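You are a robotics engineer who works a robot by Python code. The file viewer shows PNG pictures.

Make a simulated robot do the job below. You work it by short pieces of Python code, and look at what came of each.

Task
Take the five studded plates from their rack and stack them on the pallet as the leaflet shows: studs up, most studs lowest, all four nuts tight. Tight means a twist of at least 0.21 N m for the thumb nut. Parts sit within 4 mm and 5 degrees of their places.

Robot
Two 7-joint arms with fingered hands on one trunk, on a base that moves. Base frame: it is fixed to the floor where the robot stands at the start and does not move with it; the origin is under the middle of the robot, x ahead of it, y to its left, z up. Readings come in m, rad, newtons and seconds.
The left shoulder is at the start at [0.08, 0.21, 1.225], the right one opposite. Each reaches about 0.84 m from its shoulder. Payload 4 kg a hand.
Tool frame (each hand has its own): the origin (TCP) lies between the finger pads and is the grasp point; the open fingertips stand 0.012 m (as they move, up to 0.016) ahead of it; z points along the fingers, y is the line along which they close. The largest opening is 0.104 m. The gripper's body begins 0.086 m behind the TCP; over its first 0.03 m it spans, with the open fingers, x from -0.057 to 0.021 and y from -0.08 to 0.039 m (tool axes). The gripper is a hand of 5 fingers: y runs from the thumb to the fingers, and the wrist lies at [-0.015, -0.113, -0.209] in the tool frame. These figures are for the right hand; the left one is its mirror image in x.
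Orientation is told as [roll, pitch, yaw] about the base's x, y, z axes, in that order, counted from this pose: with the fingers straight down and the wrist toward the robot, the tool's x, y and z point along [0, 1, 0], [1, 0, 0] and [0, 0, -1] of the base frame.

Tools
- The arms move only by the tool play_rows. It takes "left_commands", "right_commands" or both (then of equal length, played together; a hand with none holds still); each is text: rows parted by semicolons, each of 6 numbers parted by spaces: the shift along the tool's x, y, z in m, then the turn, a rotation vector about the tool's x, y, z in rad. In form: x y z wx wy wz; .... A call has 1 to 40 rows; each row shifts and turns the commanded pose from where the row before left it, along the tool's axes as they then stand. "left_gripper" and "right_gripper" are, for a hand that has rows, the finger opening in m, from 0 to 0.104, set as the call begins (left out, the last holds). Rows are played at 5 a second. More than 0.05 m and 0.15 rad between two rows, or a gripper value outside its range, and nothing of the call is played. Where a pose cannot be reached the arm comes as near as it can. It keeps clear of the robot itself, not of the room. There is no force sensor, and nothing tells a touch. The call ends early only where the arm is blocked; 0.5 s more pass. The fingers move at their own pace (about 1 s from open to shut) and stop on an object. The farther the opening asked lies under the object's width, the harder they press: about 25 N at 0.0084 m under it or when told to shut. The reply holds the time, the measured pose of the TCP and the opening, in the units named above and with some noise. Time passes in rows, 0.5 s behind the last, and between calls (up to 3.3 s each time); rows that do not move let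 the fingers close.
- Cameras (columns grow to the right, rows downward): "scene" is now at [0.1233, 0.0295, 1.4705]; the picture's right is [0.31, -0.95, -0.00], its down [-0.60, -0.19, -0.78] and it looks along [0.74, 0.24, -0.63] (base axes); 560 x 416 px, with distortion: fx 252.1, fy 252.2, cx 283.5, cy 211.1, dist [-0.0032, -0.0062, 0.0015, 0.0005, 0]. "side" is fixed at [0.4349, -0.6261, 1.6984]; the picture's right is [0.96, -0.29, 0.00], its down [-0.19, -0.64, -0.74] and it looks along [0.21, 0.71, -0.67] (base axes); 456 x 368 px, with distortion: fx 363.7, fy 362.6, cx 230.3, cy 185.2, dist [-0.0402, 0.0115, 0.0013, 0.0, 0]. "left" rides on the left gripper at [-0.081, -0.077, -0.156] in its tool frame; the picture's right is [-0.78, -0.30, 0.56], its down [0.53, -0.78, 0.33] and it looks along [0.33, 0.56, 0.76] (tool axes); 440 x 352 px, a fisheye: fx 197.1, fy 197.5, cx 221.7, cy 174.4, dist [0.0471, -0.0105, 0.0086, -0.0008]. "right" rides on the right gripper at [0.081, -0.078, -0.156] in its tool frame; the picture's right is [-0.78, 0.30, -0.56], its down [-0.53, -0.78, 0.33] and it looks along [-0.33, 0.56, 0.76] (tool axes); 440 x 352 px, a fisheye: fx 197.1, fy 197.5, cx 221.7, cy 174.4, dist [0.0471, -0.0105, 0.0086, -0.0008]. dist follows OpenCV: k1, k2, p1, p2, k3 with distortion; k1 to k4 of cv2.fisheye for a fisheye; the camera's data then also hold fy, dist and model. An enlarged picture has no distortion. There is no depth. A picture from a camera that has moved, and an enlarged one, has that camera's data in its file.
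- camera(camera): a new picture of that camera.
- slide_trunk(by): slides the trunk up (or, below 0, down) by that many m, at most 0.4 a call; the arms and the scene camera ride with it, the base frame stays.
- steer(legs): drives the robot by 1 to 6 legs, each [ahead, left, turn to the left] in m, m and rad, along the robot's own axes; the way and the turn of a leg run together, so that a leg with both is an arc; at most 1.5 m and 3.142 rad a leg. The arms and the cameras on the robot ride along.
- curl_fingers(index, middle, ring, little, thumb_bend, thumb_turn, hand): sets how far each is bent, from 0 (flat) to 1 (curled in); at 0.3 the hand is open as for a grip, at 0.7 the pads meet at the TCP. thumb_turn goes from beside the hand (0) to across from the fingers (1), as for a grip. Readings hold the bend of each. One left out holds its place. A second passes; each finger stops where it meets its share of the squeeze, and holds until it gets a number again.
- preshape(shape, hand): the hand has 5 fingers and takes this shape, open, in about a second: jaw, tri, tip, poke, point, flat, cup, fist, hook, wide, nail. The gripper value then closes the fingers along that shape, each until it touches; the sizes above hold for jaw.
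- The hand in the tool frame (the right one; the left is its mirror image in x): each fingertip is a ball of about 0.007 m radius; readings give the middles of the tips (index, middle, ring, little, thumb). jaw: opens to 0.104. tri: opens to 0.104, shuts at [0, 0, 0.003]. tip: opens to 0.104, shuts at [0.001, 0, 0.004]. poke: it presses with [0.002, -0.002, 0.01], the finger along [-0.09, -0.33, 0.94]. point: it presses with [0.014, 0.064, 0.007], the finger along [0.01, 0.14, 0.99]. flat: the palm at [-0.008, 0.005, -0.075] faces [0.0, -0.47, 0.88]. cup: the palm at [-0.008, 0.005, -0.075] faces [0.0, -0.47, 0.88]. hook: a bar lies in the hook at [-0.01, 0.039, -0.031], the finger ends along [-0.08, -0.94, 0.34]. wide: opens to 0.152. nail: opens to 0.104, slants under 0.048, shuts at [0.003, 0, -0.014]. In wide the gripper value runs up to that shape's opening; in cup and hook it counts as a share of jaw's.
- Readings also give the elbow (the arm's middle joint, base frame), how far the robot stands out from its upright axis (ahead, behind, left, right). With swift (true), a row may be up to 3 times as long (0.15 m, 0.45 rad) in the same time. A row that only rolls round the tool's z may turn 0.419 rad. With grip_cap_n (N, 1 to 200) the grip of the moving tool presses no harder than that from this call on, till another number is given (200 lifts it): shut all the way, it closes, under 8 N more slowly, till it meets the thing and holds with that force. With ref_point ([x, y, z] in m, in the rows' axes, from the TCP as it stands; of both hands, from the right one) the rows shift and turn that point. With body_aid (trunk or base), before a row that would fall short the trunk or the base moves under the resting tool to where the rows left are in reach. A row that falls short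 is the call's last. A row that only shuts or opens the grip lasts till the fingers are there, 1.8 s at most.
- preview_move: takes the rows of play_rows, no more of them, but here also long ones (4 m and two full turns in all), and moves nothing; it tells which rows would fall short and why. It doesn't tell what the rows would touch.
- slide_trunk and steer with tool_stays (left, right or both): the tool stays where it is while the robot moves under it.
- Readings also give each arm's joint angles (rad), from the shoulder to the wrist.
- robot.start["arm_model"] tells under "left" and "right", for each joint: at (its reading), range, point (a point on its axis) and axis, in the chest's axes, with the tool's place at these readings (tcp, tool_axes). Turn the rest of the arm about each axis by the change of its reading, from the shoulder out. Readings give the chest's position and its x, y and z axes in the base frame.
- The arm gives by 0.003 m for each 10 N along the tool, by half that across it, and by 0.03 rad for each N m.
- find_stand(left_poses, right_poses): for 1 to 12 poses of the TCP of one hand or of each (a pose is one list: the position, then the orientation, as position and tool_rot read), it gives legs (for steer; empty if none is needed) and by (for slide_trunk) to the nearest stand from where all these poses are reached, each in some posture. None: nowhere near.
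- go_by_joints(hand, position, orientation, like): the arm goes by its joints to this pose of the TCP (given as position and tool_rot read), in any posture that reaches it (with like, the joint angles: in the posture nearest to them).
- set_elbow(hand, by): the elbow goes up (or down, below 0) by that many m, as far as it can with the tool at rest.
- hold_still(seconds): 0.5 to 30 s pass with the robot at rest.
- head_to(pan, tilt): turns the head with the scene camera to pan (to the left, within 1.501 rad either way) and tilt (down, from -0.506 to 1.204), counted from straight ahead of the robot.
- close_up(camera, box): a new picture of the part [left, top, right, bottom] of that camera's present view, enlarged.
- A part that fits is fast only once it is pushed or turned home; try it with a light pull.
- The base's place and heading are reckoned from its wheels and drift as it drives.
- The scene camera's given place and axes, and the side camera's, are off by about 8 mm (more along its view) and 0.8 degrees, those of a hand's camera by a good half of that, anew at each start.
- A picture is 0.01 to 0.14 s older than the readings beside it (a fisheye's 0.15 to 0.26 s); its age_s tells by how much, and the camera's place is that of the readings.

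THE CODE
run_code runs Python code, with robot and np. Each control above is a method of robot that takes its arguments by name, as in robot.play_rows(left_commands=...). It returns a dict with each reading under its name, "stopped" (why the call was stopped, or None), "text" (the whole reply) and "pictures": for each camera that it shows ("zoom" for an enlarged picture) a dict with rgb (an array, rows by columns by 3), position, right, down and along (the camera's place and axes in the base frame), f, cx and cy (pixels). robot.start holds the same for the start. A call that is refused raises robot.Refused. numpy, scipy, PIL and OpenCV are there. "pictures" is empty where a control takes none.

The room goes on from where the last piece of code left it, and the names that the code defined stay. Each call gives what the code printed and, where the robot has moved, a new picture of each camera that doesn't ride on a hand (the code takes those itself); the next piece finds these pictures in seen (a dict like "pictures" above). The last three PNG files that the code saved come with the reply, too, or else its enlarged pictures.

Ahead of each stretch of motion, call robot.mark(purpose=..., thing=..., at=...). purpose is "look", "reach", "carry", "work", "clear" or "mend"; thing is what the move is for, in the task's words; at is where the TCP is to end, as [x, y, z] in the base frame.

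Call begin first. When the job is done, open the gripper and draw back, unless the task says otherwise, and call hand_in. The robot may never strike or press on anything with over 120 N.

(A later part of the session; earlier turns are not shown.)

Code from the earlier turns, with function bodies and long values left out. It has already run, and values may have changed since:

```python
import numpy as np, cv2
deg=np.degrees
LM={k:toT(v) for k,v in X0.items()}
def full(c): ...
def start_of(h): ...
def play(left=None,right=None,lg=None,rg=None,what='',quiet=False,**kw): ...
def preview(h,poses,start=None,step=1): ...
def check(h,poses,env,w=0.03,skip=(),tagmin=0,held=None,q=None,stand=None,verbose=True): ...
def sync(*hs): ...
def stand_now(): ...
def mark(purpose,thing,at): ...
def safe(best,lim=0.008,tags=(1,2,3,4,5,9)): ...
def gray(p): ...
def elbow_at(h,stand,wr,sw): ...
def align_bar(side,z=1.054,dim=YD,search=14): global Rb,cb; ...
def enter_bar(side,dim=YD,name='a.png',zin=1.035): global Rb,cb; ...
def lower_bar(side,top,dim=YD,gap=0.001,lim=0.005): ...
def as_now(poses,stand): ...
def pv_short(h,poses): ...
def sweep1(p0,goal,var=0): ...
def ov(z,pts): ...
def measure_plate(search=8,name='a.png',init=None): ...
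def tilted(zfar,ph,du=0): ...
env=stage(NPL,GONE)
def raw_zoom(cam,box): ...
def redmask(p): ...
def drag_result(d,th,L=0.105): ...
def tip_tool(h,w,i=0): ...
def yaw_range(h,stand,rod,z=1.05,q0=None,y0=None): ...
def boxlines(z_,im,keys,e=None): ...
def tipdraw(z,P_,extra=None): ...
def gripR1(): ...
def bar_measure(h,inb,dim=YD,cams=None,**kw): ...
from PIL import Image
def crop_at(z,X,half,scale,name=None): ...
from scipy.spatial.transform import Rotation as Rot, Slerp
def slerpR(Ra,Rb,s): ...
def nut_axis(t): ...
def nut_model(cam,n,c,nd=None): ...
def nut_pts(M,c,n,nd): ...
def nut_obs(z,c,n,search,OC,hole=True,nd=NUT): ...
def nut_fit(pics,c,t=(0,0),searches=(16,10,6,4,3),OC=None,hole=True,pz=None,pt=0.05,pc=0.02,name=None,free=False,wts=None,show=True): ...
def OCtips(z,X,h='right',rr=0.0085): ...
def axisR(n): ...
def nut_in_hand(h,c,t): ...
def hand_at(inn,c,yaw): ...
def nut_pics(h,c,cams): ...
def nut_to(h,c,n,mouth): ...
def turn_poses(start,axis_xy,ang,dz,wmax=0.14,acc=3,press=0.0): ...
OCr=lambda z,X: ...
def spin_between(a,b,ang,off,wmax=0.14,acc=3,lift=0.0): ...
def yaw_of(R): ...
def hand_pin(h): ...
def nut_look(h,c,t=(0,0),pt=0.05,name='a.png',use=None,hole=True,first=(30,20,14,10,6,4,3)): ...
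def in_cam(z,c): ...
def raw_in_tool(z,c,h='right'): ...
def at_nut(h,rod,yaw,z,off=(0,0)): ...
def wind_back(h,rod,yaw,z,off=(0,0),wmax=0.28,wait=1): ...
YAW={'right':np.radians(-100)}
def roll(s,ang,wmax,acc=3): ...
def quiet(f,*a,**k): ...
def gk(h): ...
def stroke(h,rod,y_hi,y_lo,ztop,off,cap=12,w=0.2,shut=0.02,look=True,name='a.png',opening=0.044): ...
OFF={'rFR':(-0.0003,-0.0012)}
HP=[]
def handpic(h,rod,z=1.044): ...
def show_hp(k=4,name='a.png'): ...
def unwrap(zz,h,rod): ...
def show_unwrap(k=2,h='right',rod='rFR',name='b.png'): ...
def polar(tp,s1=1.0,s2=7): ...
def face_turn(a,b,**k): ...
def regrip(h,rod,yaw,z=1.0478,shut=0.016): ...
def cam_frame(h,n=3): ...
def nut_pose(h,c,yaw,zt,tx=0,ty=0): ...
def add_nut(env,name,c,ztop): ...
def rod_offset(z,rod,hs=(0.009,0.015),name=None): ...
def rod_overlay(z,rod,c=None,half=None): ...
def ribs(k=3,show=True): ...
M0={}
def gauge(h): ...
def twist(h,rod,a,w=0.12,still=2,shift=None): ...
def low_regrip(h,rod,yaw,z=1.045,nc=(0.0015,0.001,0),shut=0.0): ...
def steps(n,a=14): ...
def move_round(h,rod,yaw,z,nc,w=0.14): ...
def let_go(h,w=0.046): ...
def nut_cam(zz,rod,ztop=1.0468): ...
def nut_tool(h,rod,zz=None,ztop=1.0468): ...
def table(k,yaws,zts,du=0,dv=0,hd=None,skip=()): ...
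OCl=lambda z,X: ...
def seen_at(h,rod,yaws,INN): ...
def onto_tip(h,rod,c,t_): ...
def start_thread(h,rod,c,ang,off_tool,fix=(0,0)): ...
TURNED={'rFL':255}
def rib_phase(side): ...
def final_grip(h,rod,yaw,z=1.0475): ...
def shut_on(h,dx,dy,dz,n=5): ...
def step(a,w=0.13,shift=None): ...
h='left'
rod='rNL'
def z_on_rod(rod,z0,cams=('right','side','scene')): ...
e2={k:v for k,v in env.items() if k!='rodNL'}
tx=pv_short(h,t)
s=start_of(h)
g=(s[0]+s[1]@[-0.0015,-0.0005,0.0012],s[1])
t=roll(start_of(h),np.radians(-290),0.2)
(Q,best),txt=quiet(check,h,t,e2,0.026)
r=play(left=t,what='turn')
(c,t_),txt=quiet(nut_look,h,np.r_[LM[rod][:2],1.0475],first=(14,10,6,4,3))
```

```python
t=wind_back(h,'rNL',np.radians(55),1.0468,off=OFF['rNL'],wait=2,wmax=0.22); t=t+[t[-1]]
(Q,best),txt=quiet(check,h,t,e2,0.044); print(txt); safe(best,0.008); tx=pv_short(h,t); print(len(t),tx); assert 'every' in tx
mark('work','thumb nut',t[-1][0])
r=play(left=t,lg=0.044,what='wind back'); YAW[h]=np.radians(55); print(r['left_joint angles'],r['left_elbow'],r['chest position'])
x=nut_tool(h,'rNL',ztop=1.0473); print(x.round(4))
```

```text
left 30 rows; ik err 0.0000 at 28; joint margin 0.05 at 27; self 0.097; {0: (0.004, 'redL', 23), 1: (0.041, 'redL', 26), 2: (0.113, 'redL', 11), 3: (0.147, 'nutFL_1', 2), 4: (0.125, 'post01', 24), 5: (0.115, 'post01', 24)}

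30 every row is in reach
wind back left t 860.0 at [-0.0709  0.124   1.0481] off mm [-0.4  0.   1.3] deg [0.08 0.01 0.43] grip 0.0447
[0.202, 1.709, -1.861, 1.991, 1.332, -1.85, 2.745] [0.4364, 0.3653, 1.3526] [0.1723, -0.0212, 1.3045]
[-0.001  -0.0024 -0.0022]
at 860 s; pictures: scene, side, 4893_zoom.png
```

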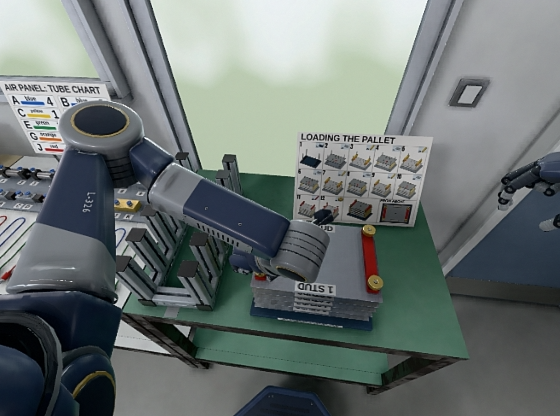

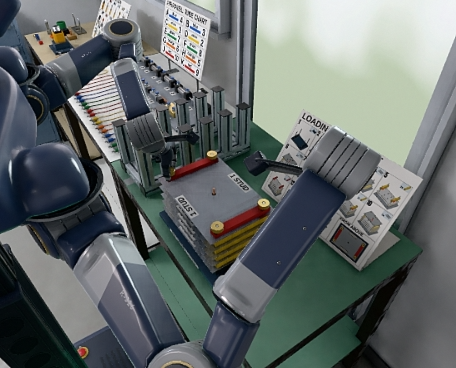

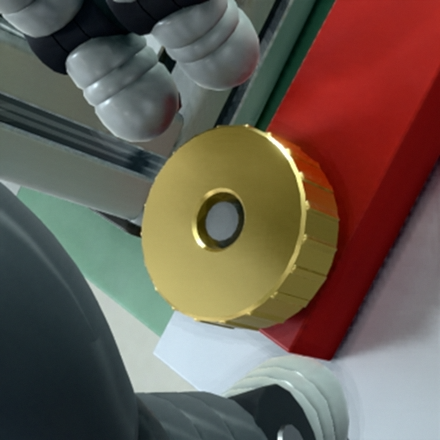

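```python
X=np.array([nut_tool(h,'rNL',ztop=1.0473) for i in range(3)]); print(X.round(4))
(c,t_),txt=quiet(nut_look,h,np.r_[LM[rod][:2],1.0474],first=(14,10,6,4,3)); print(txt)
```

```text
[[-0.0009 -0.0023 -0.002 ]
 [-0.0009 -0.0024 -0.0021]
 [-0.0009 -0.0024 -0.0021]]
left pinned by 4 of 4; shift mm [ 0.7 -3.   1. ] deg [ 0.18 -0.04 -0.15] []
scene pinned by 12 of 12; shift mm [-0.1  0.   0.1] deg [-0.  0. -0.] []
right pinned by 11 of 11; shift mm [-1.3  1.6 -0.6] deg [-0.22  0.04 -0.03] []
nut top [-0.0702  0.124   1.0487] tilt deg [0.2 0.4] sd mm [0.06 0.16 0.26] sd deg [0.6 0.4] n [('left', 61)] med px 0.26 
nut top [-0.0704  0.1246  1.0472] tilt deg [ 0.7 -2.8] sd mm [0.08 0.13 0.16] sd deg [0.7 0.6] n [('left', 61), ('right', 48), ('side', 28)] med px 0.35 
MOUTH [-0.0706  0.1254  1.0315] tilt [ 0.7 -2.8] top in commanded tool [ 0.0003  0.0006 -0.0004]

at 860 s; pictures: a.png
```

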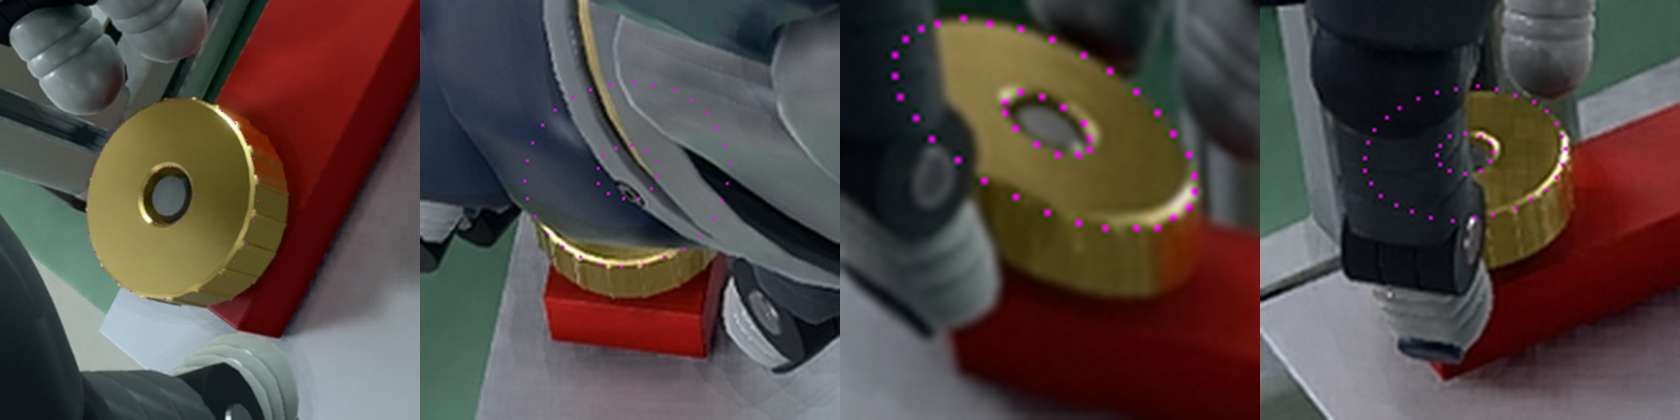

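```python
HP.clear(); handpic(h,rod)
shut_on(h,-0.0019,-0.0003,0.001)
M0.clear(); gauge(h)
print(step(85,w=0.14))
```

```text
shut left t 861.5 at [-0.0687  0.1226  1.0465] off mm [ 0.4 -0.   0.7] deg [0.15 0.11 0.2 ] grip 0.026
  tips [[-0.008, 0.0168, 0.0044], [0.0097, 0.0188, 0.0035], [-0.0001, -0.0194, 0.0019]]
  nut in tool [ 0.0006 -0.0029 -0.0033]
  yaw, rib phase to camera, to the world, strength: [(55, 6.1, 18.0, 14), (55, 5.5, 0.0, 16)]
  gauge (4 marks): turn in tool deg [0. 0. 0.] lag deg -0.00 TCP shift in tool mm [0. 0. 0.]
twist 85 left t 864.6 at [-0.0714  0.1212  1.0461] off mm [-1.4 -0.6  0.3] deg [ 0.21  0.14 -0.11] grip 0.0202
  yaw -30 tips [[-0.0088, 0.0157, 0.0033], [0.0097, 0.0173, 0.0024], [0.0004, -0.0193, 0.0035]]
  gauge (10 marks): turn in tool deg [ 0.21 -0.22  0.26] lag deg -0.26 TCP shift in tool mm [-1.8 -3.   0.3]
  yaw, rib phase to camera, to the world, strength: [(55, 5.5, 0.0, 16), (-30, 7.2, 7.6, 7)]
  nut in tool [ 0.0026 -0.0024 -0.0026] turned 1467
(1.7000000000000002, np.float64(-0.2624779324235111), array([ 0.002573  , -0.00242865, -0.00255163]))
at 865 s; pictures: scene, side, 4949_zoom.png, 4950_zoom.png, 4951_zoom.png
```

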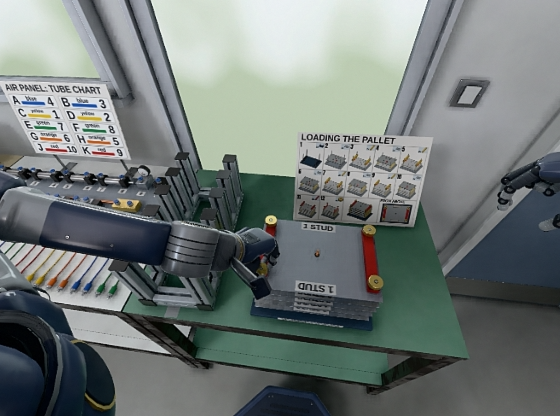

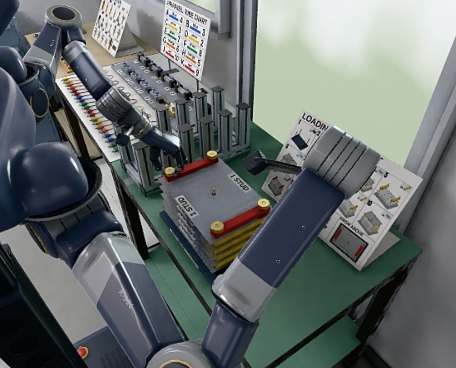

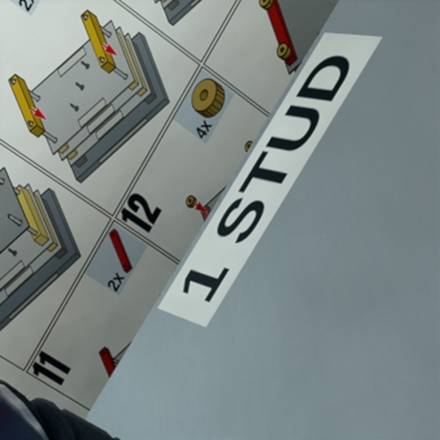

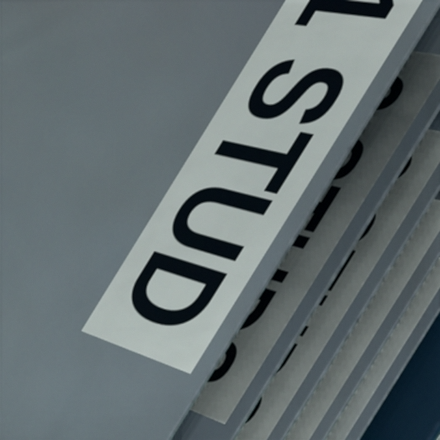

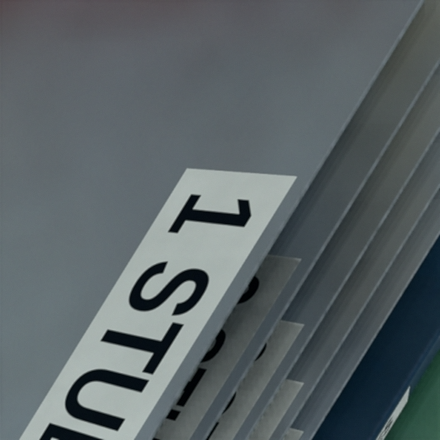

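```python
M0.clear(); gauge(h)
o=step(26,shift=[0.001,0,0]); print(o)
if o[0]<4 and o[1]<0.3:
    o=step(14,shift=[max(0,min(0.0012,o[2][0]-0.001)),0,0]); print(o)
show_hp(4)
```

```text
gauge (10 marks): turn in tool deg [0. 0. 0.] lag deg -0.00 TCP shift in tool mm [-0. -0. -0.]
twist 26 left t 866.1 at [-0.0737  0.1227  1.0462] off mm [-2.6  1.4  0.4] deg [-0.17 -0.05 -0.06] grip 0.0202
  yaw -56 tips [[-0.0095, 0.014, 0.0033], [0.0097, 0.0173, 0.0024], [0.0004, -0.0193, 0.0035]]
  gauge (7 marks): turn in tool deg [-0.2   0.05 -0.18] lag deg 0.18 TCP shift in tool mm [ 0.  -0.3 -0.1]
  yaw, rib phase to camera, to the world, strength: [(-30, 7.2, 7.6, 7), (-56, 8.2, 0.2, 6)]
  nut in tool [ 0.0033 -0.0021 -0.0016] turned 1493
(0.9999999999999991, np.float64(0.18245004558025338), array([ 0.00331389, -0.00206817, -0.00159911]))
twist 14 left t 867.4 at [-0.0742  0.1224  1.046 ] off mm [-1.6  1.2  0.2] deg [-0.1  -0.22  0.07] grip 0.0203
  yaw -70 tips [[-0.0095, 0.014, 0.0033], [0.0084, 0.018, 0.0038], [0.0012, -0.0189, 0.0022]]
  gauge (5 marks): turn in tool deg [-0.45 -0.1  -0.15] lag deg 0.15 TCP shift in tool mm [ 0.6 -0.8  0. ]
  yaw, rib phase to camera, to the world, strength: [(-56, 8.2, 0.2, 6), (-70, 6.0, 2.1, 12)]
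  nut in tool [ 0.0036 -0.0018 -0.0016] turned 1507
(-2.1999999999999993, np.float64(0.15153087819548614), array([ 0.00355283, -0.00178568, -0.00164201]))
at 867 s; pictures: scene, side, a.png
```

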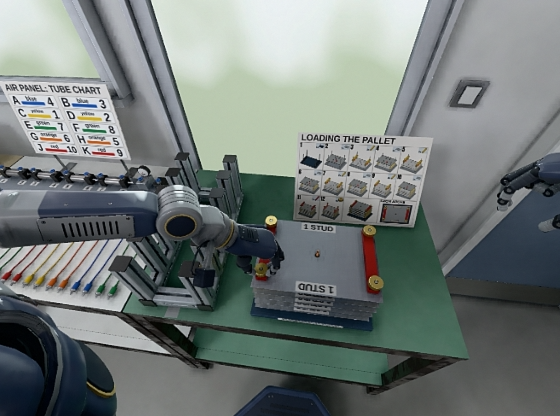

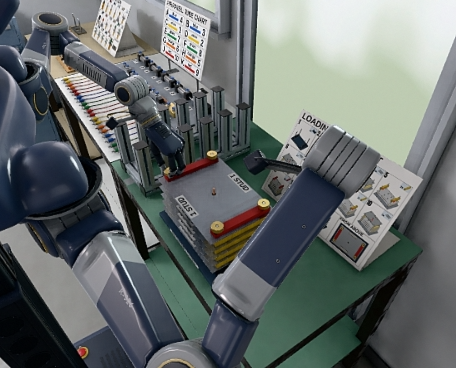

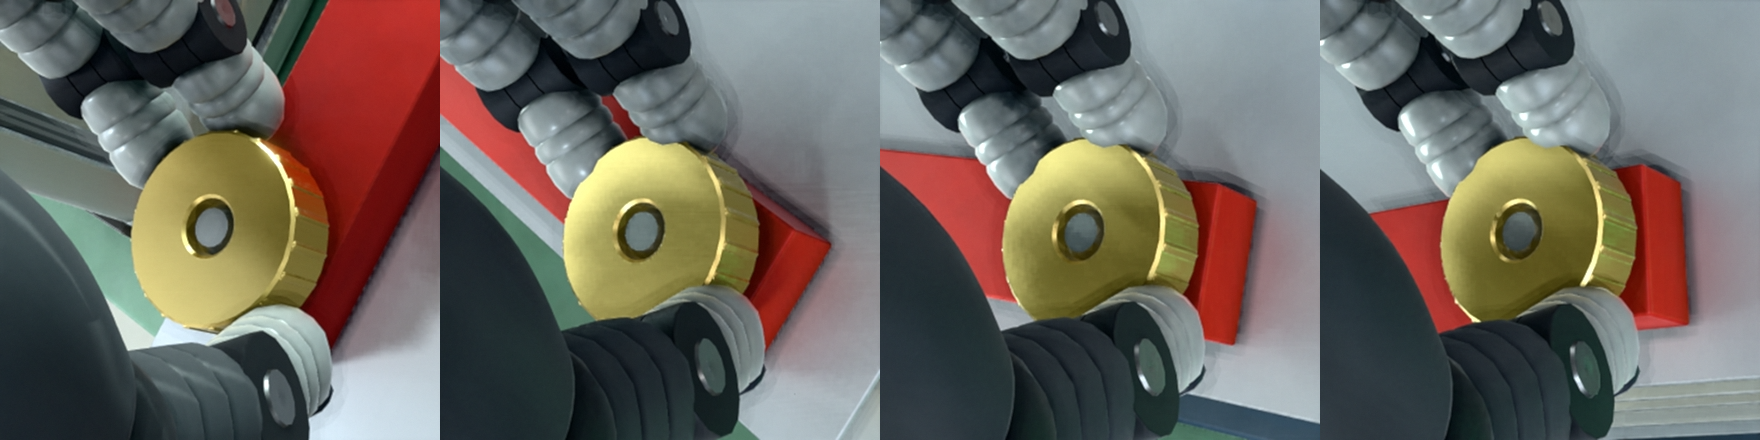

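```python
o=step(12,shift=[-0.0008,0,-0.0006]); print(o)
if o[0]<4:
    o=step(12,shift=[0,0,0]); print(o)
show_hp(4)
```

```text
twist 12 left t 868.7 at [-0.0734  0.1244  1.0463] off mm [-1.4  2.5  1.1] deg [ 0.19 -0.15 -0.08] grip 0.0193
  yaw -82 tips [[-0.0095, 0.014, 0.0033], [0.0084, 0.018, 0.0038], [-0.0009, -0.0186, 0.0019]]
  gauge (4 marks): turn in tool deg [-0.19  0.15 -0.07] lag deg 0.07 TCP shift in tool mm [ 0.  -0.4 -0.7]
  yaw, rib phase to camera, to the world, strength: [(-70, 6.0, 2.1, 12), (-82, 5.9, 7.9, 7)]
  nut in tool [ 0.002  -0.0029 -0.003 ] turned 1519
(-0.09999999999999964, np.float64(0.06988780334236963), array([ 0.00201418, -0.00285224, -0.00298073]))
twist 12 left t 870.0 at [-0.0742  0.1245  1.0465] off mm [-2.1  2.2  1.3] deg [ 0.05 -0.18  0.06] grip 0.0197
  yaw -94 tips [[-0.0095, 0.014, 0.0033], [0.0084, 0.018, 0.0038], [-0.0004, -0.0182, 0.0029]]
  gauge (2 marks): turn in tool deg [-0.14  0.28 -0.14] lag deg 0.14 TCP shift in tool mm [-0.2 -0.  -0.8]
  yaw, rib phase to camera, to the world, strength: [(-82, 5.9, 7.9, 7), (-94, 6.2, 14.3, 10)]
  nut in tool [ 0.002  -0.0025 -0.0028] turned 1531
(0.2999999999999998, np.float64(0.14055412027487768), array([ 0.002042  , -0.00252665, -0.00278005]))
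at 870 s; pictures: scene, side, a.png
```

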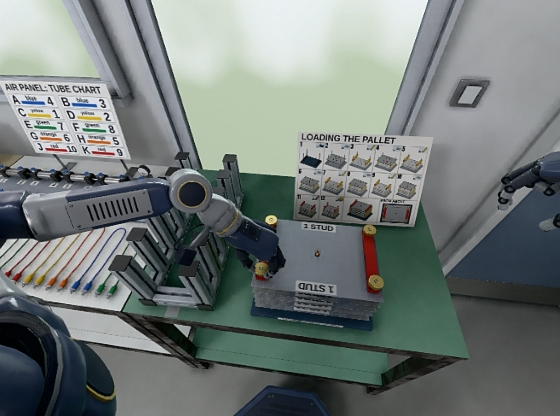

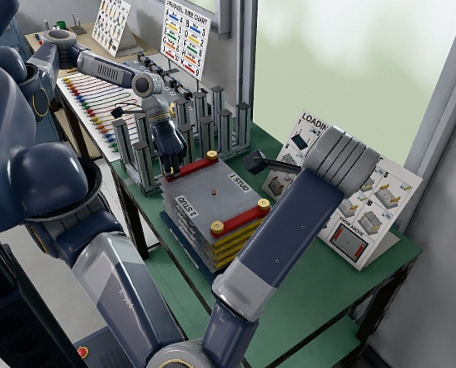

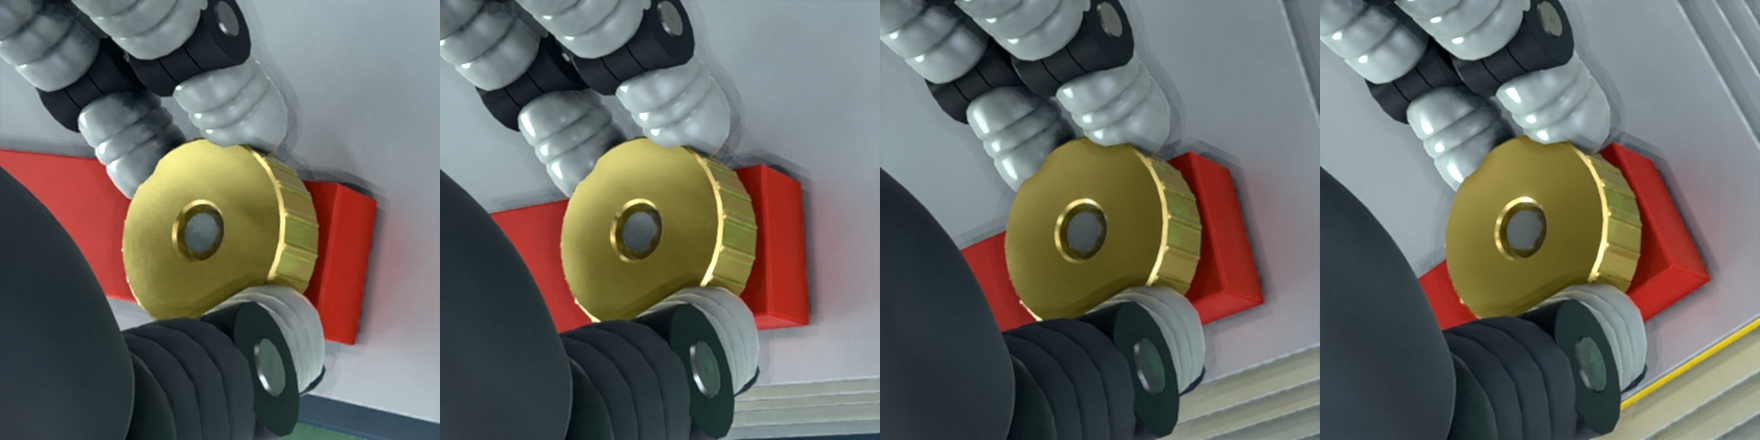

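```python
def step2(a,shift=None):
    s=start_of(h); assert 'every' in pv_short(h,roll(s,-np.radians(a),0.14))
    r=twist(h,rod,a,w=0.13,shift=shift); TURNED[rod]+=a; o=ribs(2,show=False); x=nut_tool(h,rod,HP[-1][1]); print('  nut in tool',x.round(4),'turned',TURNED[rod])
    return (o[1][1]-o[0][1]+5)%18-5,x
tot=0
for i in range(3):
    lag,x=step2(12,shift=[0.0002,0,0]); tot+=lag; print('lag',round(lag,1),'sum',round(tot,1))
    if tot>2.5: break
show_hp(4)
```

```text
twist 12 left t 871.3 at [-0.0738  0.1249  1.0466] off mm [-1.4  2.1  1.4] deg [-0.32 -0.09  0.03] grip 0.0195
  yaw -106 tips [[-0.0091, 0.0153, 0.0026], [0.0084, 0.0165, 0.0044], [-0.0022, -0.0185, 0.0022]]
  yaw, rib phase to camera, to the world, strength: [(-94, 6.2, 14.3, 10), (-106, -7.8, 5.9, 9)]
  nut in tool [ 0.0017 -0.0025 -0.0025] turned 1543
lag 4.0 sum 4.0
at 871 s; pictures: scene, side, a.png
```

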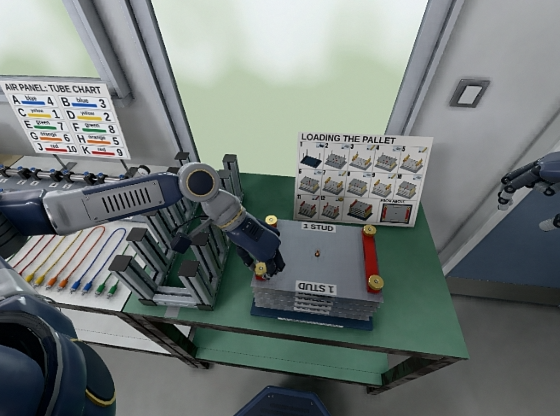

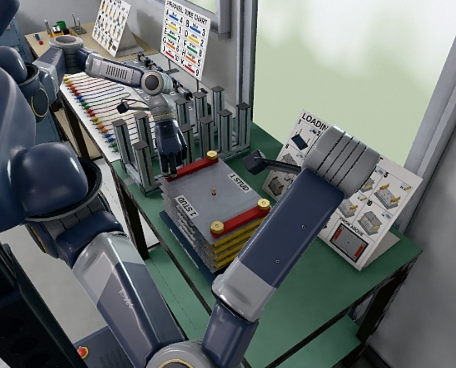

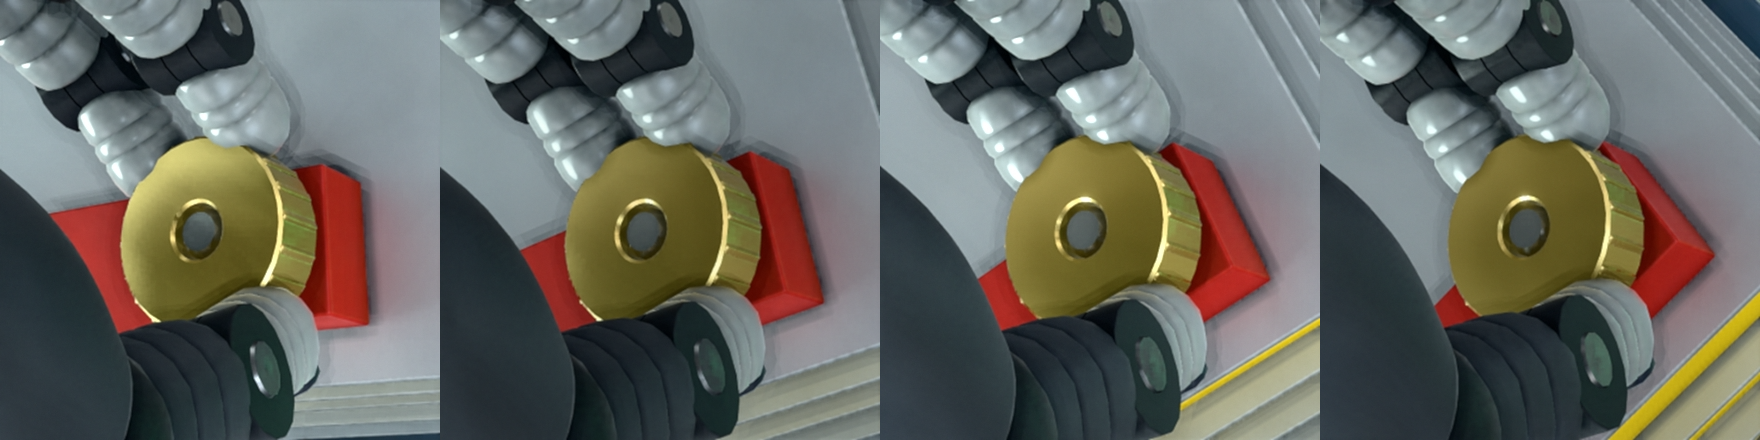

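```python
lag,x=step2(12,shift=[0.001,0,0]); print('lag',round(lag,1))
show_hp(4)
b=full('left'); Image.fromarray(b['rgb']).resize((880,704),Image.LANCZOS).save('b.png')
```

```text
twist 12 left t 873.0 at [-0.0735  0.1264  1.0454] off mm [-0.3  2.6  0.2] deg [-0.23  0.06  0.34] grip 0.0207
  yaw -118 tips [[-0.0091, 0.0153, 0.0026], [0.0091, 0.0183, 0.0027], [-0.0018, -0.0187, 0.0018]]
  yaw, rib phase to camera, to the world, strength: [(-106, -7.8, 5.9, 9), (-118, -6.0, 14.0, 8)]
  nut in tool [ 0.0027 -0.0019 -0.0026] turned 1555
lag 1.8
at 873 s; pictures: scene, side, a.png, b.png
```

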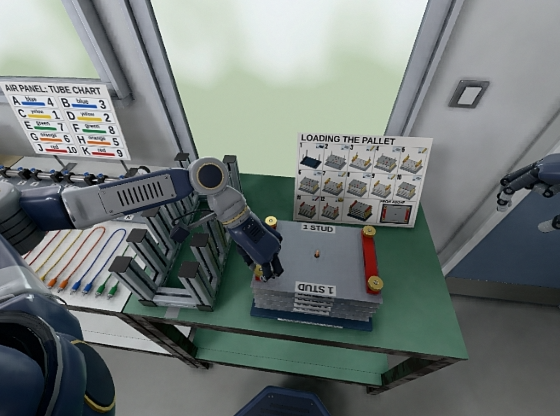

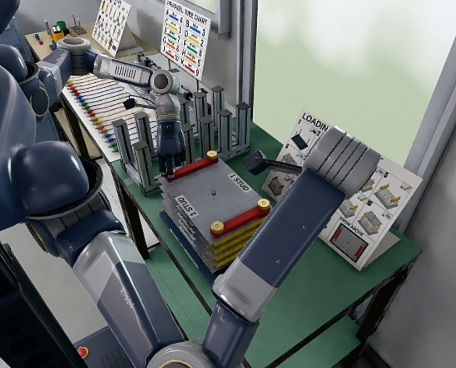

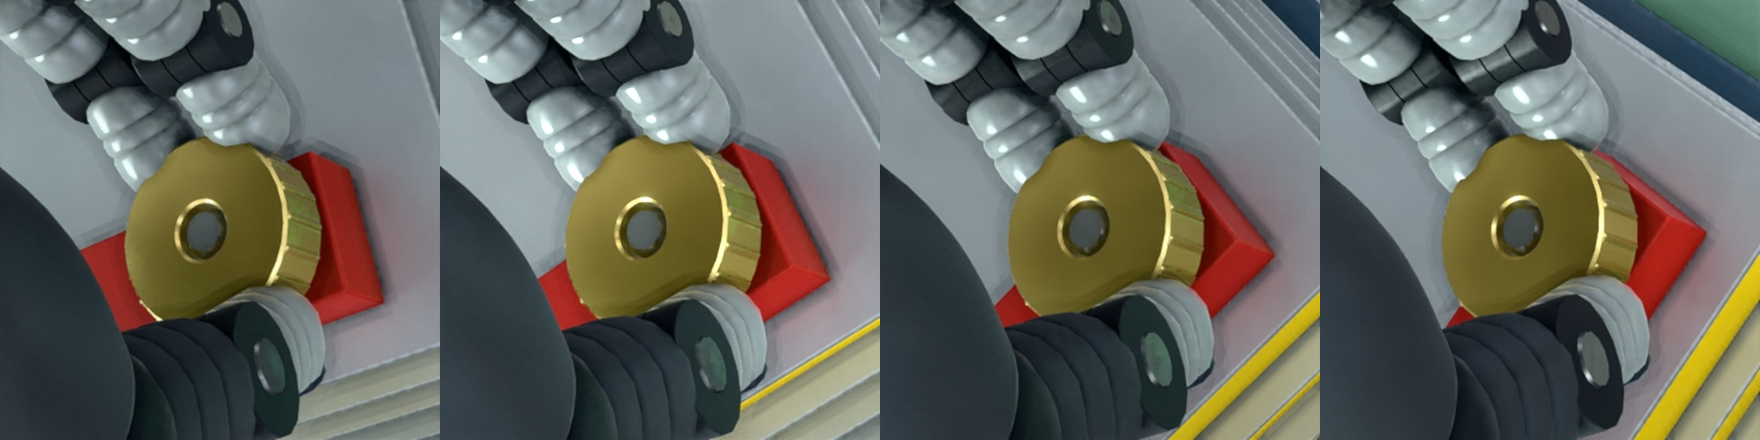

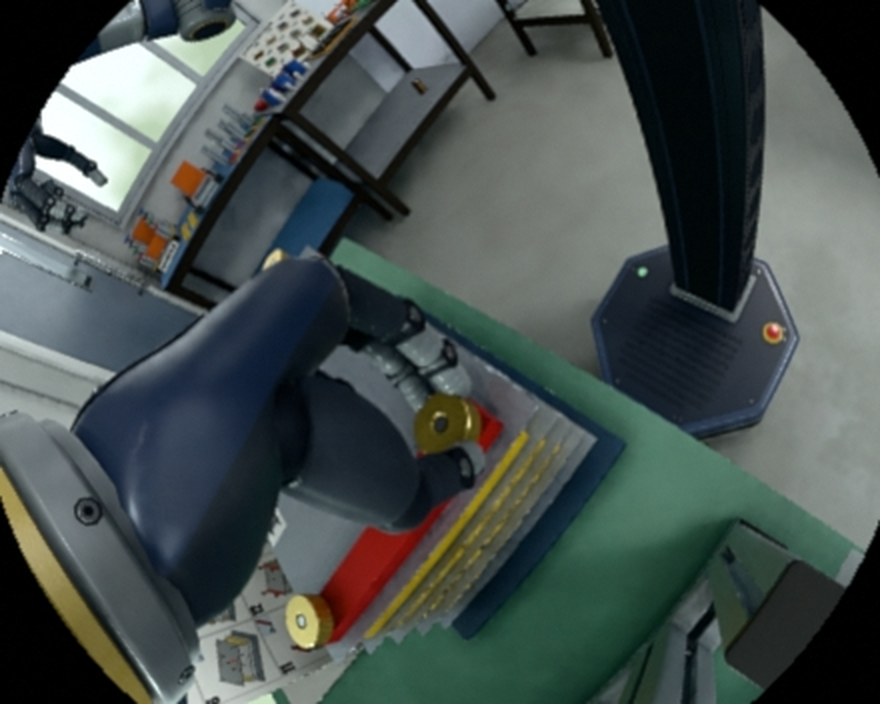

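```python
for i in range(3):
    lag,x=step2(12,shift=[float(np.clip(0.0035-x[0],0.0002,0.001)),0,0]); print('lag',round(lag,1))
    if lag>3 or lag<-3: break
show_hp(4)
```

```text
twist 12 left t 874.3 at [-0.0738  0.127   1.0455] off mm [-0.3  2.1  0.3] deg [-0.22  0.18  0.43] grip 0.0207
  yaw -130 tips [[-0.0086, 0.0138, 0.0028], [0.0091, 0.0183, 0.0027], [-0.0013, -0.0187, 0.0022]]
  yaw, rib phase to camera, to the world, strength: [(-118, -6.0, 14.0, 8), (-130, -6.0, 2.2, 7)]
  nut in tool [ 0.0033 -0.0023 -0.0026] turned 1567
lag 0.0
twist 12 left t 875.6 at [-0.0725  0.1276  1.0449] off mm [ 0.6  1.9 -0.3] deg [0.14 0.19 0.74] grip 0.0207
  yaw -142 tips [[-0.0086, 0.0138, 0.0028], [0.0093, 0.0173, 0.0035], [-0.002, -0.0192, 0.0021]]
  yaw, rib phase to camera, to the world, strength: [(-130, -6.0, 2.2, 7), (-142, -3.0, 11.5, 12)]
  nut in tool [ 0.0029 -0.0027 -0.0028] turned 1579
lag 3.0
twist 12 left t 877.1 at [-0.0736  0.1266  1.0462] off mm [-0.9 -0.3  1. ] deg [0.13 0.13 0.48] grip 0.0202
  yaw -154 tips [[-0.0086, 0.0135, 0.003], [0.008, 0.0165, 0.0029], [-0.002, -0.0183, 0.0029]]
  yaw, rib phase to camera, to the world, strength: [(-142, -3.0, 11.5, 12), (-154, -2.2, 0.7, 13)]
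  nut in tool [ 0.0034 -0.0033 -0.0025] turned 1591
lag 0.8
at 877 s; pictures: scene, side, a.png
```

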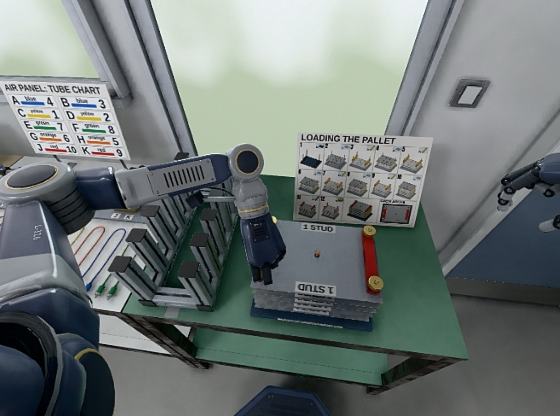

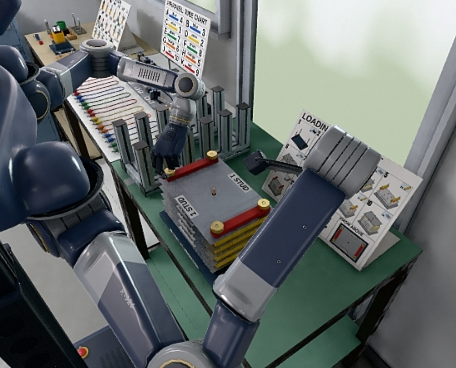

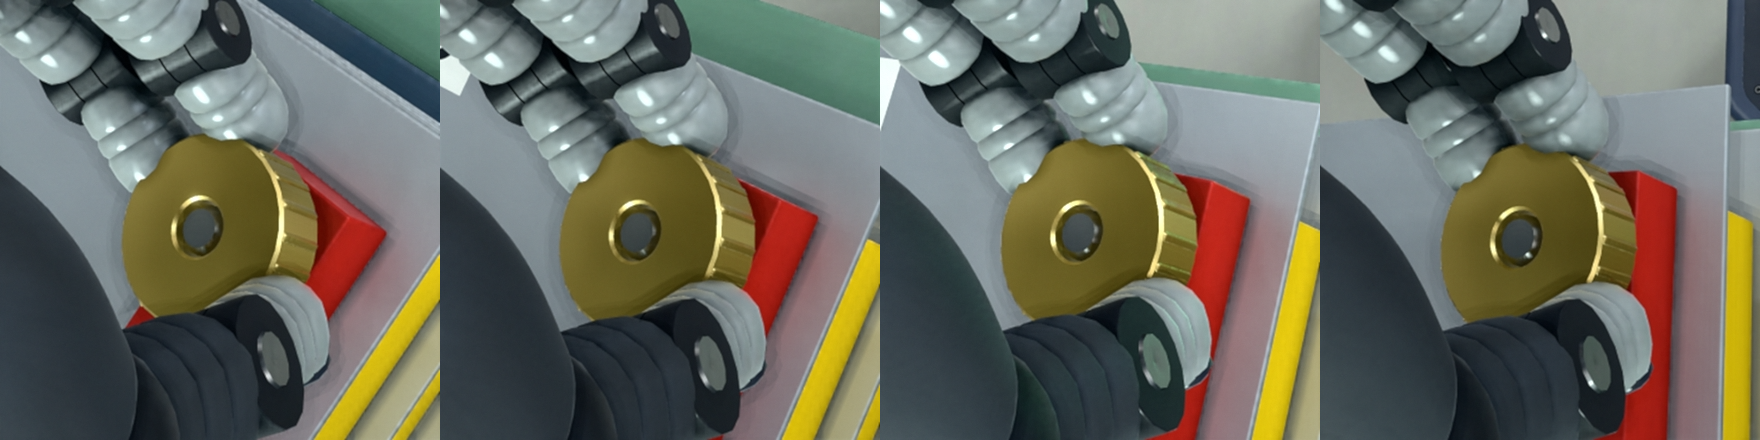

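```python
for i in range(2):
    lag,x=step2(10,shift=[0.0007,0,0]); print('lag',round(lag,1))
    if lag>3.5 or lag<-3: break
show_hp(4)
```

```text
twist 10 left t 878.2 at [-0.0722  0.1292  1.0449] off mm [-0.1  1.3 -0.3] deg [ 0.2  -0.06  0.91] grip 0.0206
  yaw -164 tips [[-0.0086, 0.0135, 0.003], [0.0083, 0.0182, 0.0026], [-0.0007, -0.0183, 0.0019]]
  yaw, rib phase to camera, to the world, strength: [(-154, -2.2, 0.7, 13), (-164, -1.5, 10.2, 19)]
  nut in tool [ 0.004  -0.0031 -0.0026] turned 1601
lag 0.7
twist 10 left t 879.6 at [-0.0728  0.1339  1.0453] off mm [-1.6  5.   0.1] deg [0.4  0.04 0.36] grip 0.0189
  yaw -174 tips [[-0.0077, 0.0097, 0.0027], [0.0076, 0.019, 0.0032], [0.0018, -0.017, 0.0019]]
  yaw, rib phase to camera, to the world, strength: [(-164, -1.5, 10.2, 19), (-174, 6.7, 8.7, 16)]
  nut in tool [ 0.0087 -0.0022 -0.0027] turned 1611
lag 8.2
at 880 s; pictures: scene, side, a.png
```

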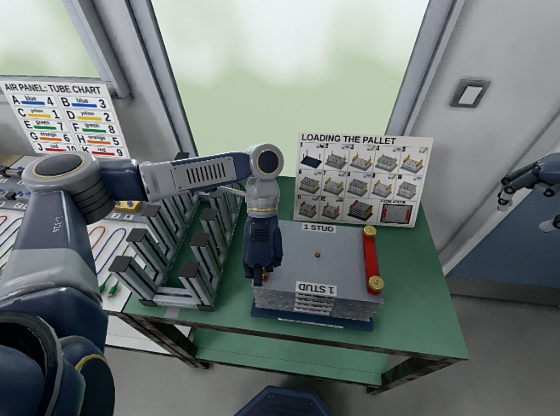

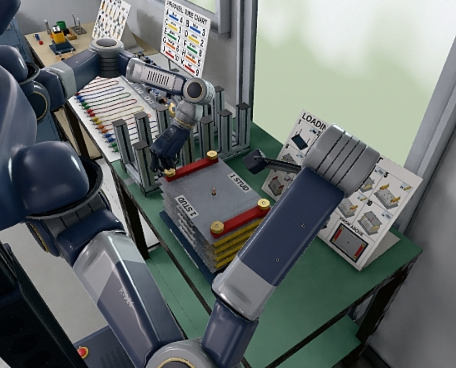

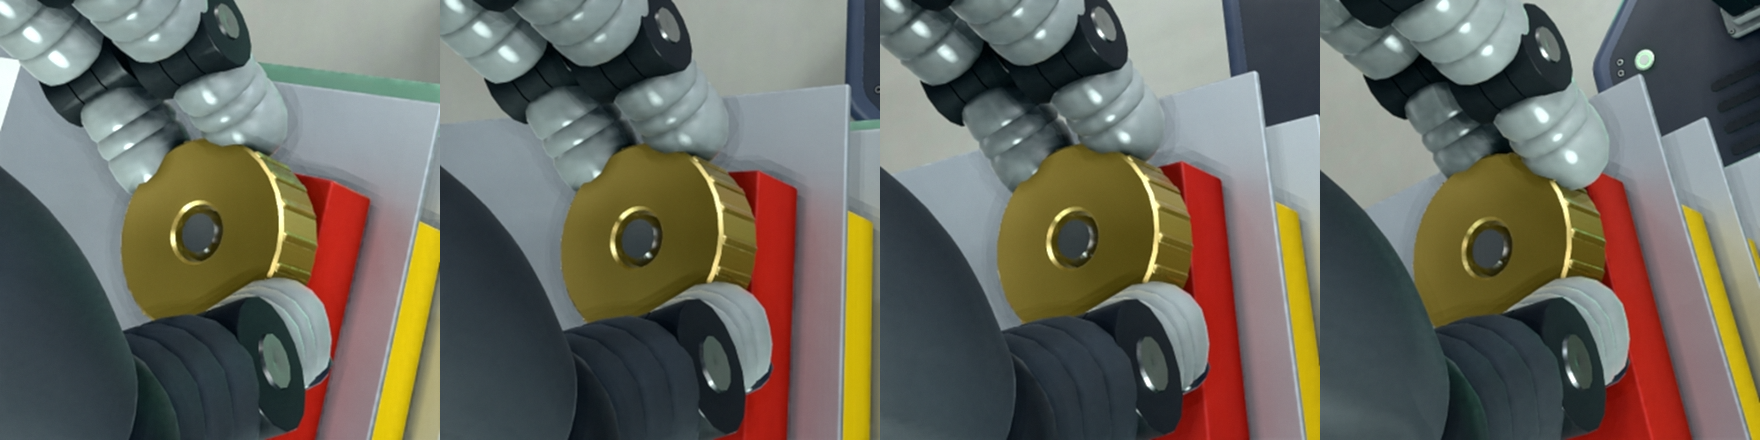

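```python
BX=[[60,5,170,93],[150,5,260,93],[250,5,360,93],[300,80,410,168],[310,170,420,258],[30,70,140,158]]
def zooms(): return [robot.close_up(camera='left',box=b)['pictures']['zoom'] for b in BX]
def yaw_read(n=12):
    out=[]
    for i in range(n):
        rr=robot.camera(camera='side')
        if 'left_tool_rot' in rr: out.append(rr['left_tool_rot'][2])
    return out
ZA=zooms(); YA=yaw_read(); FA=full('left')
mark('clear','thumb nut',start_of(h)[0])
r=play(left=[start_of(h)]*3,lg=0.046,what='let go')
ZB=zooms(); YB=yaw_read(); FB=full('left')
print(YA,YB)
handpic(h,rod); ribs(3,show=False)
W=Image.new('RGB',(440*3,352*2))
for i,z in enumerate(ZB): W.paste(Image.fromarray(z['rgb']).resize((440,352)),(440*(i%3),352*(i//3)))
W.save('b.png'); show_hp(3)
```

```text
let go left t 881.6 at [-0.0725  0.1298  1.0462] off mm [-1.3  0.9  1. ] deg [ 0.13 -0.1   0.14] grip 0.0459
[] []
  yaw, rib phase to camera, to the world, strength: [(-164, -1.5, 10.2, 19), (-174, 6.7, 8.7, 16), (-174, 6.1, 7.4, 19)]
at 882 s; pictures: scene, side, b.png, a.png
```

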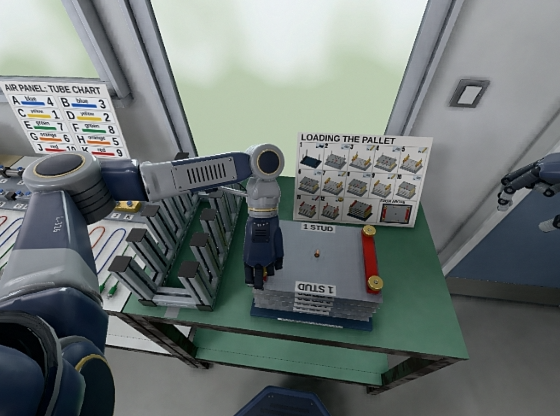

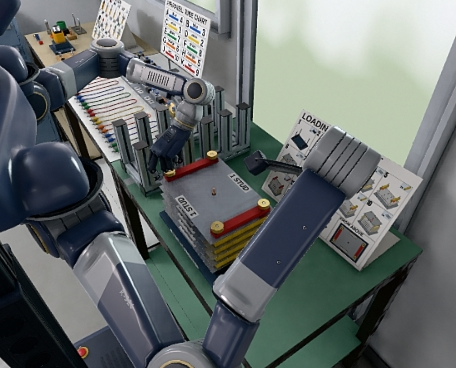

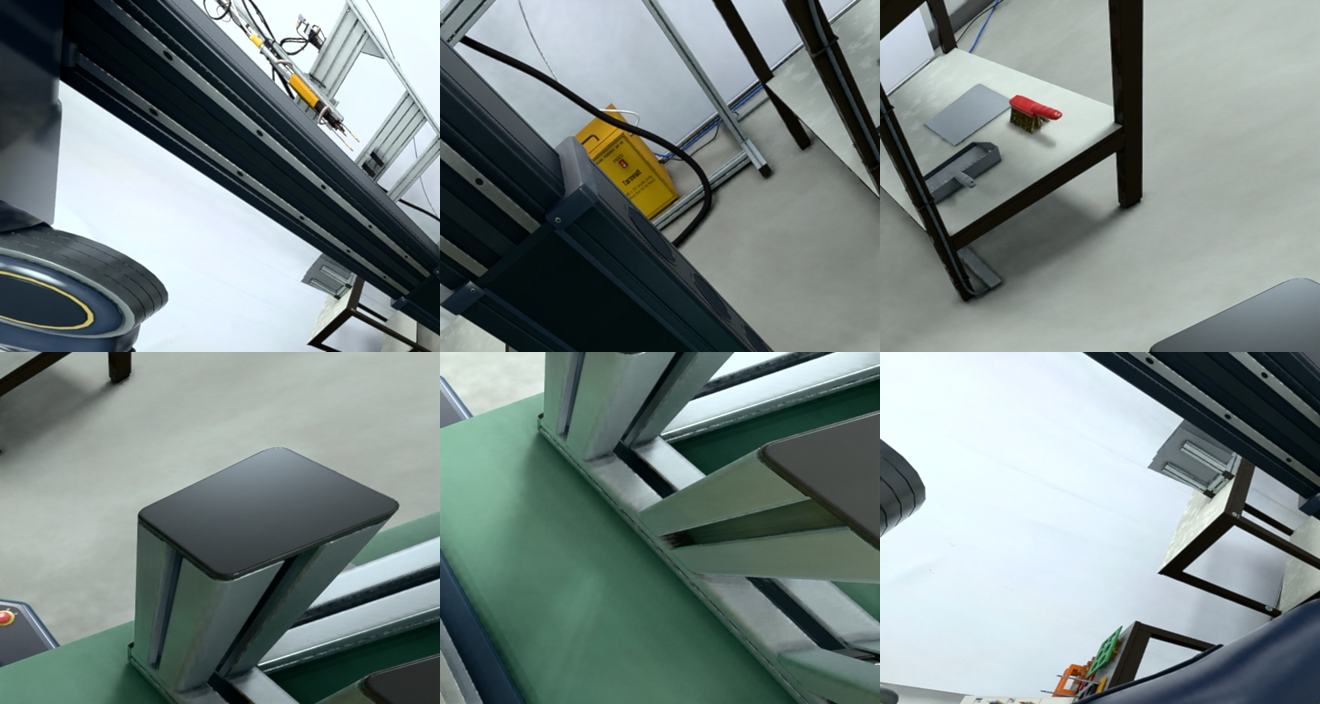

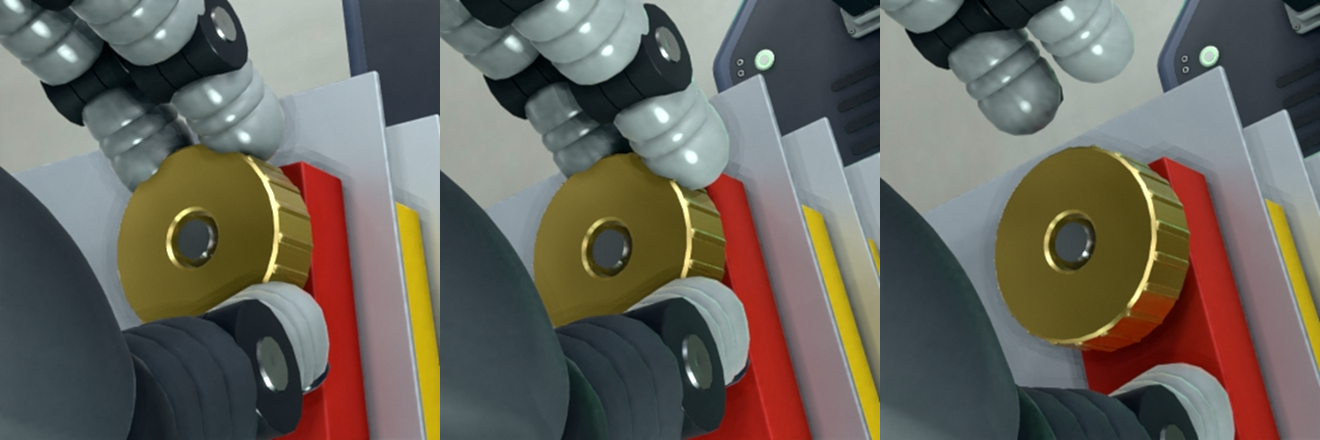

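```python
from scipy.optimize import least_squares
z0=ZB[0]; print({k:(np.round(v,3) if k!='rgb' else v.shape) for k,v in z0.items() if not isinstance(v,str)})
rows=[]; W=Image.new('RGB',(440*3,352*2))
for i in (0,1,2,3,4,5):
    a=cv2.cvtColor(ZA[i]['rgb'],cv2.COLOR_RGB2GRAY); b=cv2.cvtColor(ZB[i]['rgb'],cv2.COLOR_RGB2GRAY)
    H,Wd=b.shape; m=np.zeros_like(b); sx=Wd/440; sy=H/352
    polys={0:[[(205,0),(440,0),(440,215)],[(300,275),(340,265),(420,350),(305,350)]],1:[[(60,0),(440,0),(440,300),(270,240),(140,120)]],2:[[(0,0),(300,0),(300,300),(0,320)]],5:[[(270,90),(350,100),(440,190),(440,230),(180,350),(150,330)]],3:[[(125,90),(410,90),(410,240),(125,240)]],4:[[(90,50),(200,50),(260,200),(200,200)],[(310,70),(380,70),(380,130),(310,130)]]}[i]
    for pl in polys: cv2.fillPoly(m,[(np.array(pl)*[sx,sy]).astype(np.int32)],255)
    pb=cv2.goodFeaturesToTrack(b,40,0.03,8,mask=m)
    pa,st,er=cv2.calcOpticalFlowPyrLK(b,a,pb,None,winSize=(19,19),maxLevel=3)
    pb2,st2,_=cv2.calcOpticalFlowPyrLK(a,b,pa,None,winSize=(19,19),maxLevel=3)
    ok=(st[:,0]>0)&(np.linalg.norm(pb2-pb,axis=2)[:,0]<0.3)
    z=ZB[i]; A=np.array([z['right'],z['down'],z['along']]).T
    ray=lambda u:(A@np.r_[(u[0]-z['cx'])/z['f'],(u[1]-z['cy'])/z['f'],1])
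    im=z['rgb'].copy()
    for u,v in zip(pb[ok,0],pa[ok,0]):
        db=ray(u); da=ray(v); db/=np.linalg.norm(db); da/=np.linalg.norm(da); zc=z['position'][2]
        if i==3: d=(1.047-zc)/db[2]
        elif i==4: d=((1.047 if u[0]>300*sx else 0.865)-zc)/db[2]
        else: d=min(3.0,(0.12-zc)/db[2]) if db[2]<0 else 3.0
        rows.append((db,da,d,i)); cv2.line(im,tuple(u.round().astype(int)),tuple((u+3*(v-u)).round().astype(int)),(255,0,255),1)
    W.paste(Image.fromarray(im).resize((440,352)),(440*(i%3),352*(i//3)))
W.save('b.png')
DB=np.array([r_[0] for r_ in rows]); DA=np.array([r_[1] for r_ in rows]); DD=np.array([r_[2] for r_ in rows])
def res(x):
    P=DB*DD[:,None]-x[3:]; P/=np.linalg.norm(P,axis=1)[:,None]
    return ((P@Rot.from_rotvec(x[:3]).as_matrix())-DA).ravel()/0.0005
sol=least_squares(res,np.zeros(6),loss='soft_l1'); cov=np.linalg.inv(sol.jac.T@sol.jac)
print(len(rows),'held minus free: turn deg',deg(sol.x[:3]).round(2),'sd',deg(np.sqrt(np.diag(cov))[:3]).round(3),'shift mm',(sol.x[3:]*1000).round(1),'med res',np.median(np.abs(sol.fun)).round(2),'TWIST %.2f'%(sol.x[2]/0.03))
```

```text
{'position': array([0.531, 0.291, 1.2  ]), 'right': array([-0.035,  0.831, -0.555]), 'down': array([ 0.926, -0.182, -0.331]), 'along': array([-0.376, -0.526, -0.763]), 'f': np.float64(236.2), 'cx': np.float64(506.4), 'cy': np.float64(506.4), 'age_s': np.float64(0.196), 'rgb': (440, 440, 3)}
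194 held minus free: turn deg [0.19 0.26 0.2 ] sd [0.005 0.004 0.003] shift mm [-0.5  4.   0. ] med res 0.21 TWIST 0.11
at 882 s; pictures: b.png
```

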